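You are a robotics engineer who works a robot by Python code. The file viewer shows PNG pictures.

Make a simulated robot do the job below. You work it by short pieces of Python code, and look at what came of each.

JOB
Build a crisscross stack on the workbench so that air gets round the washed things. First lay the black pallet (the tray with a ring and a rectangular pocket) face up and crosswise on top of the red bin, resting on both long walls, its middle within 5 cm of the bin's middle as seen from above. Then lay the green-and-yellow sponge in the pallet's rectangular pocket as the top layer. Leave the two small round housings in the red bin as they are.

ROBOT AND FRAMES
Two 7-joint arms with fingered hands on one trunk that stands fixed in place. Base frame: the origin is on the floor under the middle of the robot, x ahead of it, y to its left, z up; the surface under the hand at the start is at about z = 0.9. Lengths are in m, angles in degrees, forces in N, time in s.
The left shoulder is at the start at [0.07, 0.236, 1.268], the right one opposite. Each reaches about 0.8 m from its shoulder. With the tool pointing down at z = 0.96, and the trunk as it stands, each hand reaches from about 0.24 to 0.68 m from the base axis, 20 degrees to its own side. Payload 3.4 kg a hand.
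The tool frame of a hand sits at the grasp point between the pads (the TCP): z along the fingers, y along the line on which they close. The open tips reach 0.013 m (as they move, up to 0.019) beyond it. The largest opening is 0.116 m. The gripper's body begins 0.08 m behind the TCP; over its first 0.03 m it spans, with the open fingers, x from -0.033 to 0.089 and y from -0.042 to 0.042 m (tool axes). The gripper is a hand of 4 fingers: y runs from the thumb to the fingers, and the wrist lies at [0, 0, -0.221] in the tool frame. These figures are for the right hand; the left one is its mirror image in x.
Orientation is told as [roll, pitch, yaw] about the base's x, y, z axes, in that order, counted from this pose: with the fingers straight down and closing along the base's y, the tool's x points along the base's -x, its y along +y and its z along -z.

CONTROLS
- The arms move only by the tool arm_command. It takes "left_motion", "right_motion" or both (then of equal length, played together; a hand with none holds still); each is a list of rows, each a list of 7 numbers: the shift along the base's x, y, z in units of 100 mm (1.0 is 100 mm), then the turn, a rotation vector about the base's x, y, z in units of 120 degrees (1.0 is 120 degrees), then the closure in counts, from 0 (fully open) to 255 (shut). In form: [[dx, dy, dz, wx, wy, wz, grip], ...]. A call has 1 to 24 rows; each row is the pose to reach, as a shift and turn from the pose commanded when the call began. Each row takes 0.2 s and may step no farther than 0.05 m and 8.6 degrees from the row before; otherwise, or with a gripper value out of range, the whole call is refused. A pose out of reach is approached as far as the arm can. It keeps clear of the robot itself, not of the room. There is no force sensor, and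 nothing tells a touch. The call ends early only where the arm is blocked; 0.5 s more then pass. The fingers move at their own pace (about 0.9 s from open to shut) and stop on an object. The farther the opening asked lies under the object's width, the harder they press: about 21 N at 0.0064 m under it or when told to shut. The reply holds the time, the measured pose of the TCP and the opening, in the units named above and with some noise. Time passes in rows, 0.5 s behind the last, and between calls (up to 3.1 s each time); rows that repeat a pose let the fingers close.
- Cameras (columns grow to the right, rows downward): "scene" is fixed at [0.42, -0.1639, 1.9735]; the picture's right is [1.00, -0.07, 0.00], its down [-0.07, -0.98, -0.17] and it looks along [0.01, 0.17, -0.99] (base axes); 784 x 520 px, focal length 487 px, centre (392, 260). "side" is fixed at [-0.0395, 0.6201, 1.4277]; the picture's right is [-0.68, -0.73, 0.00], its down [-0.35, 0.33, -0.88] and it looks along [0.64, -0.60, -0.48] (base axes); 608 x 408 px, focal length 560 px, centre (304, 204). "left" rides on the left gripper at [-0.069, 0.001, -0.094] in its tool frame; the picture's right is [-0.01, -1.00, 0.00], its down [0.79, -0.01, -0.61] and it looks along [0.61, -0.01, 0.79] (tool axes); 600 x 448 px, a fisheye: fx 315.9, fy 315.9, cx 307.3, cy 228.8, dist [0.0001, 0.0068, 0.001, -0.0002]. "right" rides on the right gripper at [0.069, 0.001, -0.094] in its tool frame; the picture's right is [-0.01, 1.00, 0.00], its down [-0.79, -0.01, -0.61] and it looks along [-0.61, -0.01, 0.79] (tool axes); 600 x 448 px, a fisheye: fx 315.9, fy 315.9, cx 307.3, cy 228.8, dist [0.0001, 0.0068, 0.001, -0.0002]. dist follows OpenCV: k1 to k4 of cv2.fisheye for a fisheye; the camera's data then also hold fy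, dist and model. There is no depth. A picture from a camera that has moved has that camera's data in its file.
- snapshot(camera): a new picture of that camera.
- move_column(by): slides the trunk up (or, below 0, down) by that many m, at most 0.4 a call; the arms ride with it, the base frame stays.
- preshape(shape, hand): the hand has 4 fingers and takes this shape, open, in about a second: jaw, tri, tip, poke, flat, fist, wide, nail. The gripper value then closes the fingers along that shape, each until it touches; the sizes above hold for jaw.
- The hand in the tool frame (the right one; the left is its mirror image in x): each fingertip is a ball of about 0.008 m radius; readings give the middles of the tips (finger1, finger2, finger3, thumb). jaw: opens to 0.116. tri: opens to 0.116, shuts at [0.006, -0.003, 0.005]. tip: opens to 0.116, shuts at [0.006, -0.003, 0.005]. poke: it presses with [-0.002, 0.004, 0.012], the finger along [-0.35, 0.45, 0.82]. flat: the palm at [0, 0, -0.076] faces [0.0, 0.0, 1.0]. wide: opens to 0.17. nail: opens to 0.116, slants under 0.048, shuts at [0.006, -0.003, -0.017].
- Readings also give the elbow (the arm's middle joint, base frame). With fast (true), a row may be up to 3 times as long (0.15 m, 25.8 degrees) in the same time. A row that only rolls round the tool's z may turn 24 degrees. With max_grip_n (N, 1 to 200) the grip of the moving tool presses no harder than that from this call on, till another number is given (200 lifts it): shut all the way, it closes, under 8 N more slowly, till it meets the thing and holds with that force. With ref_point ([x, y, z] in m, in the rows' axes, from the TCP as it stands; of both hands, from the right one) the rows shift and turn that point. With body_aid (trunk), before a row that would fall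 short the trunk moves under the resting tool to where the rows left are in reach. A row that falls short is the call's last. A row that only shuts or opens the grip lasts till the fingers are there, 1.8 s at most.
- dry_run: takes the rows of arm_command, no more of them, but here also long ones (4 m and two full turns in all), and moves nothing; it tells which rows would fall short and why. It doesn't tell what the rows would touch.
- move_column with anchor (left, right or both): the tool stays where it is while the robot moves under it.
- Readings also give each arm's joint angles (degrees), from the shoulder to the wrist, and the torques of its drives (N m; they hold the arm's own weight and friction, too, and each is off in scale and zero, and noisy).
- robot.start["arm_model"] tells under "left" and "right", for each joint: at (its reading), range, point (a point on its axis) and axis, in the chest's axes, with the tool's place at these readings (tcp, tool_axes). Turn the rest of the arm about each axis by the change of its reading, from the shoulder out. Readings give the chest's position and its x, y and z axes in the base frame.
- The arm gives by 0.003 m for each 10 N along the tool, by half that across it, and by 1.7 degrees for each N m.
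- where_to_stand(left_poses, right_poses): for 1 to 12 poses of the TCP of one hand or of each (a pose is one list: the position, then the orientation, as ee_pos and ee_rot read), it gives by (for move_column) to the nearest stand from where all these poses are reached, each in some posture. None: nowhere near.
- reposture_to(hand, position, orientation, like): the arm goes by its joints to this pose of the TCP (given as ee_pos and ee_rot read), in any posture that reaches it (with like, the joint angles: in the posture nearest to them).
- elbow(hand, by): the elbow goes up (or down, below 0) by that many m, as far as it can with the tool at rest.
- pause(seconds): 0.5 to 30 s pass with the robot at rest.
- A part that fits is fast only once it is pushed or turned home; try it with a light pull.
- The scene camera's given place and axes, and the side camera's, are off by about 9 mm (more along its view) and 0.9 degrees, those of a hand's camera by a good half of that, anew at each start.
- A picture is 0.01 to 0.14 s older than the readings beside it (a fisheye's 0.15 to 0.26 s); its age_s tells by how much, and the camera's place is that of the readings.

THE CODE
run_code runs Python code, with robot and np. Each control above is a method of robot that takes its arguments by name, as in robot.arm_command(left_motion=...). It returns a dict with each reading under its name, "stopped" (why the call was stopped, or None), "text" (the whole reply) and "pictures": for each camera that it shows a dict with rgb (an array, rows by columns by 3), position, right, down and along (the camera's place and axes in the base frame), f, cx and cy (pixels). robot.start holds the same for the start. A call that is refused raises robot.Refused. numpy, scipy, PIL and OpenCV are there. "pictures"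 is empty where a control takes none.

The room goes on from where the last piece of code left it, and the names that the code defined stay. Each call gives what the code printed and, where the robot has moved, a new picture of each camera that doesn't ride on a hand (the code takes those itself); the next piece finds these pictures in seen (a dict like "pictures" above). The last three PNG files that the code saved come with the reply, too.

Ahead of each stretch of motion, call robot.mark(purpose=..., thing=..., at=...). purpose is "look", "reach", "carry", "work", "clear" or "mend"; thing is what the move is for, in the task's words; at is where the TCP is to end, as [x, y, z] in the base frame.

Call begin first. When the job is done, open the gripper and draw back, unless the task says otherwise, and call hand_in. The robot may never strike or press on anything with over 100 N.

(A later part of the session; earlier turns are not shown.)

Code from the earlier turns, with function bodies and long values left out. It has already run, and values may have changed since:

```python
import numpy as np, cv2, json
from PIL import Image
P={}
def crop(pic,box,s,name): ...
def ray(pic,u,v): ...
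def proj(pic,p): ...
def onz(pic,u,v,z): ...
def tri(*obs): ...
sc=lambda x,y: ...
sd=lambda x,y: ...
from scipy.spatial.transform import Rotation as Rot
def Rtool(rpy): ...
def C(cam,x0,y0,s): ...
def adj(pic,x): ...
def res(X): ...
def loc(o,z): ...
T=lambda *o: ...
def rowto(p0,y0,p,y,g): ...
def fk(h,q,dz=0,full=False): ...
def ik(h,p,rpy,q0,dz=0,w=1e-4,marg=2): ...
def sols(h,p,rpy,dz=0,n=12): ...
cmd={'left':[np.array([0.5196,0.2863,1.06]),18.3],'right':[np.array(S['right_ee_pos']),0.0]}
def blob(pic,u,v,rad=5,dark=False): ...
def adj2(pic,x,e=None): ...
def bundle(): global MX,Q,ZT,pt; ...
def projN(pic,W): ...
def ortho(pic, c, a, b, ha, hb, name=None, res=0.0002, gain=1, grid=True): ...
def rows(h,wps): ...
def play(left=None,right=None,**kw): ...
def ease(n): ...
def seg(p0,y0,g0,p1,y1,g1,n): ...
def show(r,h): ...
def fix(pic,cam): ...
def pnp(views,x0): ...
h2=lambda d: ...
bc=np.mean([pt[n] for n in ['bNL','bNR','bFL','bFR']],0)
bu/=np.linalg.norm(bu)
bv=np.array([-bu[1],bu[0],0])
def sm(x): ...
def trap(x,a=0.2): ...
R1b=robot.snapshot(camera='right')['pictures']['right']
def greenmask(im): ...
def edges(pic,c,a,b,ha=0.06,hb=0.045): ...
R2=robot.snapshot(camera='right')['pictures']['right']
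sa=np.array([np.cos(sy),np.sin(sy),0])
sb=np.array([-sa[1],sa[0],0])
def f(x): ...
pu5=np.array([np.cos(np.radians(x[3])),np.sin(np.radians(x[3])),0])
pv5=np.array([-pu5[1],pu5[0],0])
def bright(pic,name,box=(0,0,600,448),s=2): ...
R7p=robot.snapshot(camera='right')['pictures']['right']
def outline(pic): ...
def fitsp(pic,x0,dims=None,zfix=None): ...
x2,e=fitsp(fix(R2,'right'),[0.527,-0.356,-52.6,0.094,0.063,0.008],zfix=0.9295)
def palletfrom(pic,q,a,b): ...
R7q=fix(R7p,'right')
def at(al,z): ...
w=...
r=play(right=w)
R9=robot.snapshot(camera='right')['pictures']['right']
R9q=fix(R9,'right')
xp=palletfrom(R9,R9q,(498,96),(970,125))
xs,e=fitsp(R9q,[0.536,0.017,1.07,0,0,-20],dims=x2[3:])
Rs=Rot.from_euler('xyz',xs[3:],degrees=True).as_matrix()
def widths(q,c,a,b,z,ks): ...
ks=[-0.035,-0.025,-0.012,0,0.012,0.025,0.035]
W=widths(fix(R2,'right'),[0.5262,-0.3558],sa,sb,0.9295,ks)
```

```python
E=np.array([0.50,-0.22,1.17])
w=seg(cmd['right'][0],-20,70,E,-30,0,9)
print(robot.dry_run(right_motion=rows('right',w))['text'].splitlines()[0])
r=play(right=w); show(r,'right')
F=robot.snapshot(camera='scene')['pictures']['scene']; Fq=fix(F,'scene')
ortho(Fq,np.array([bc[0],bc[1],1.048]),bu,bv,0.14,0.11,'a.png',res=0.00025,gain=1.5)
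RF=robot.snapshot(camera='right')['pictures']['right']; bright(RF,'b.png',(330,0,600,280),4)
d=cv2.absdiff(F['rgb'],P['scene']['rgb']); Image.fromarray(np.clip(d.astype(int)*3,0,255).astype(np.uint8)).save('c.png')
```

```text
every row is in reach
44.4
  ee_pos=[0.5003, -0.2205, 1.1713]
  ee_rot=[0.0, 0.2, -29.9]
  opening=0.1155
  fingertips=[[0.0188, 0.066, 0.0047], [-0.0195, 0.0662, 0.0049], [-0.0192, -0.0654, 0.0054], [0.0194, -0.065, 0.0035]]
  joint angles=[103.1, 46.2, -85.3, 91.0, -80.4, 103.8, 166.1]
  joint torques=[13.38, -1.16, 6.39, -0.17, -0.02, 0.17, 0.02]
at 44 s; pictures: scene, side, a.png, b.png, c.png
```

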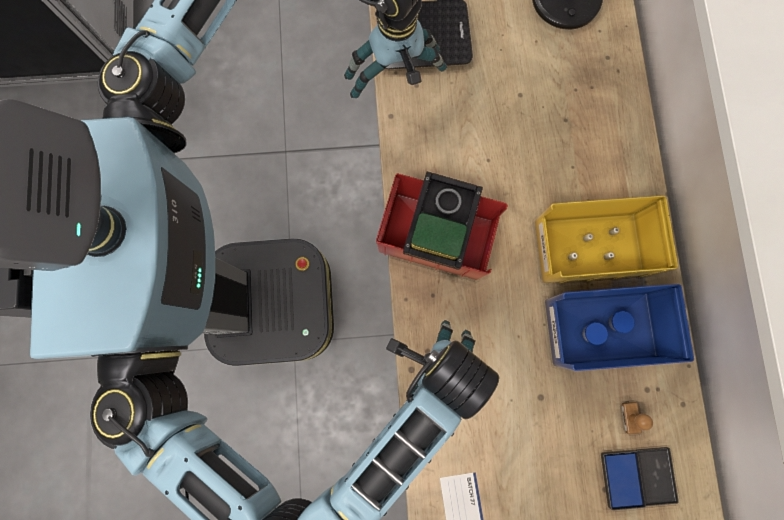

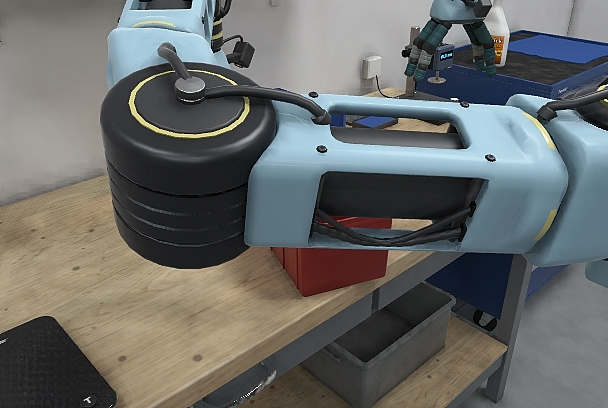

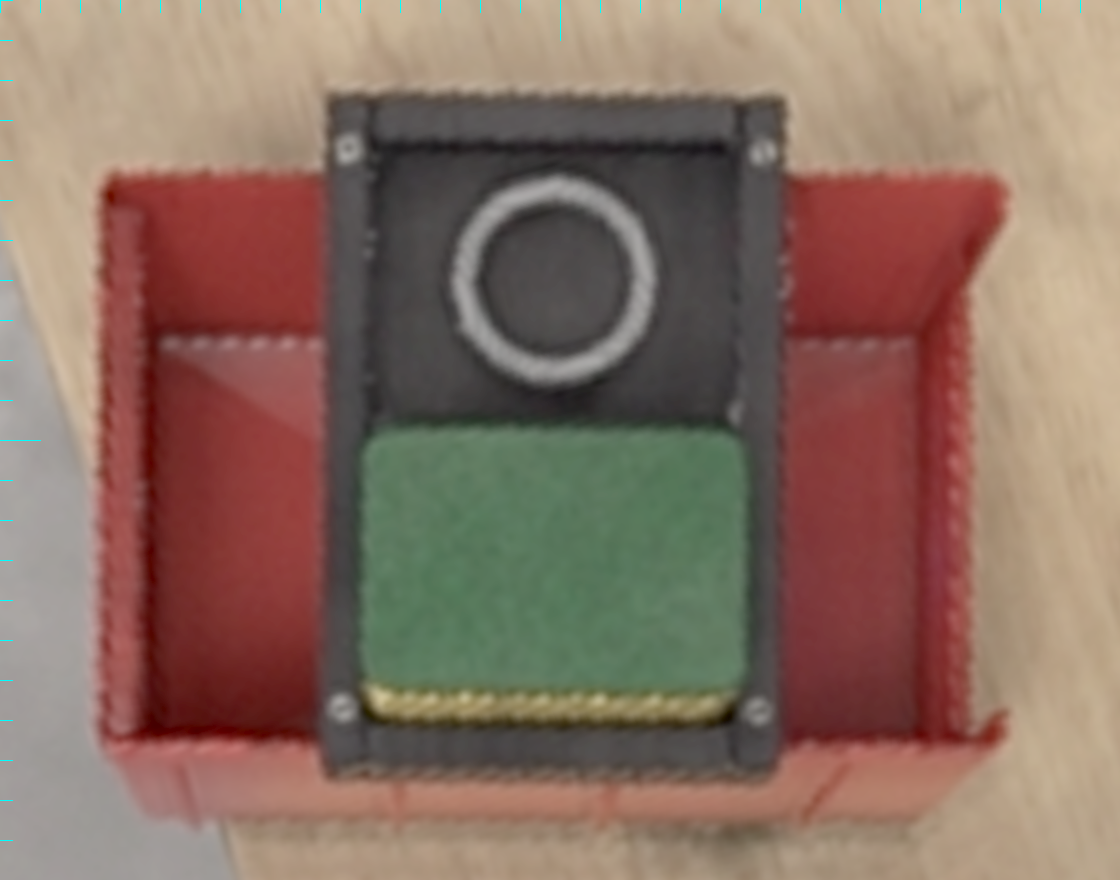

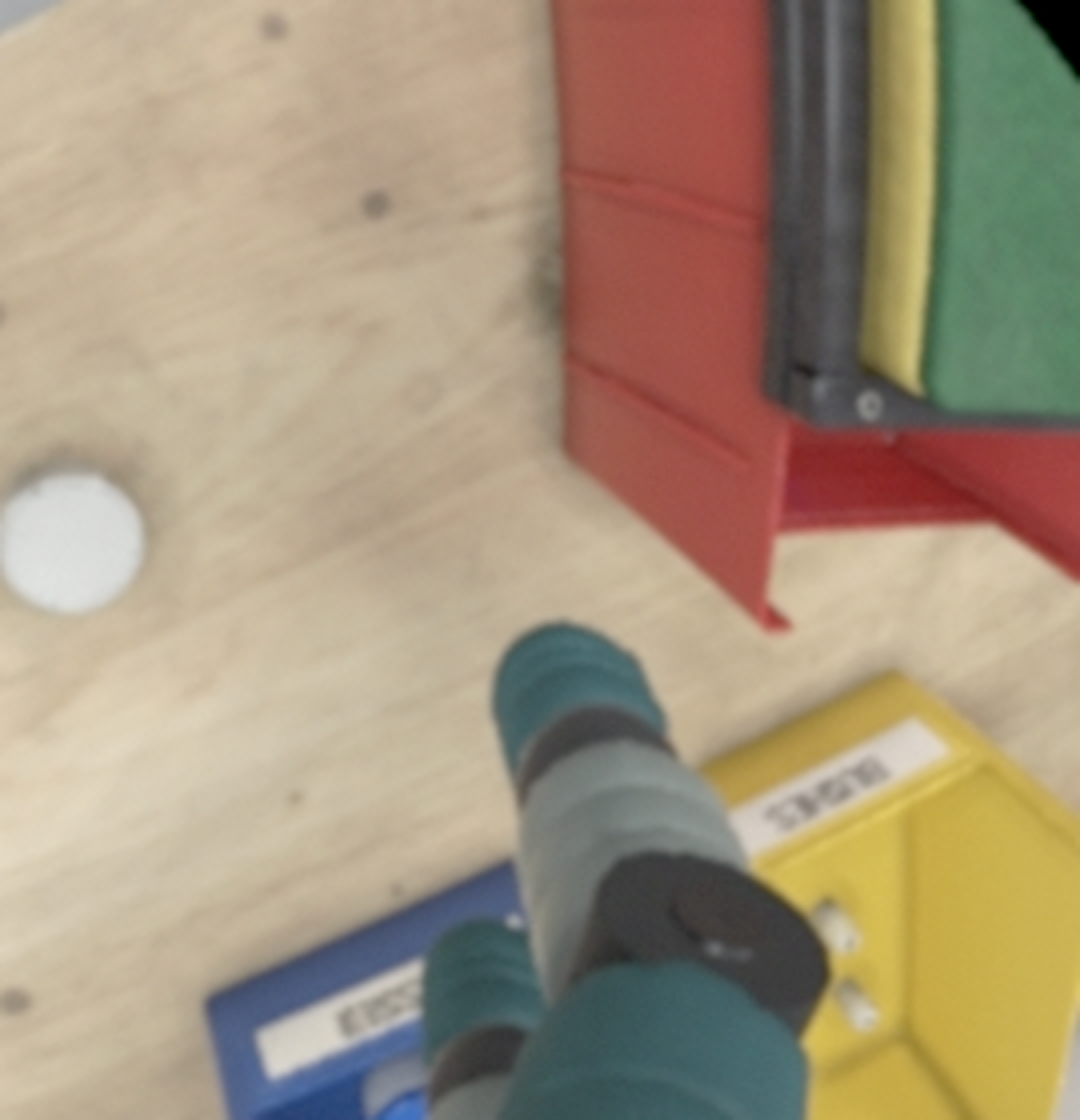

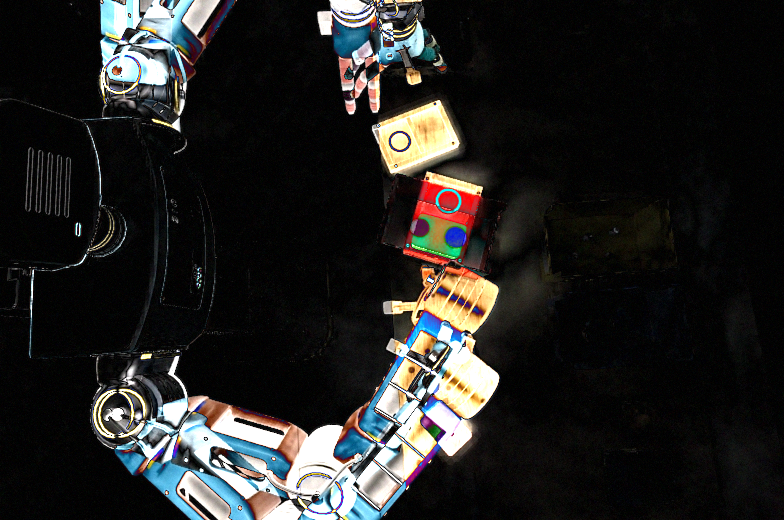

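Request:
hand_in()

```text
Handed in.
```

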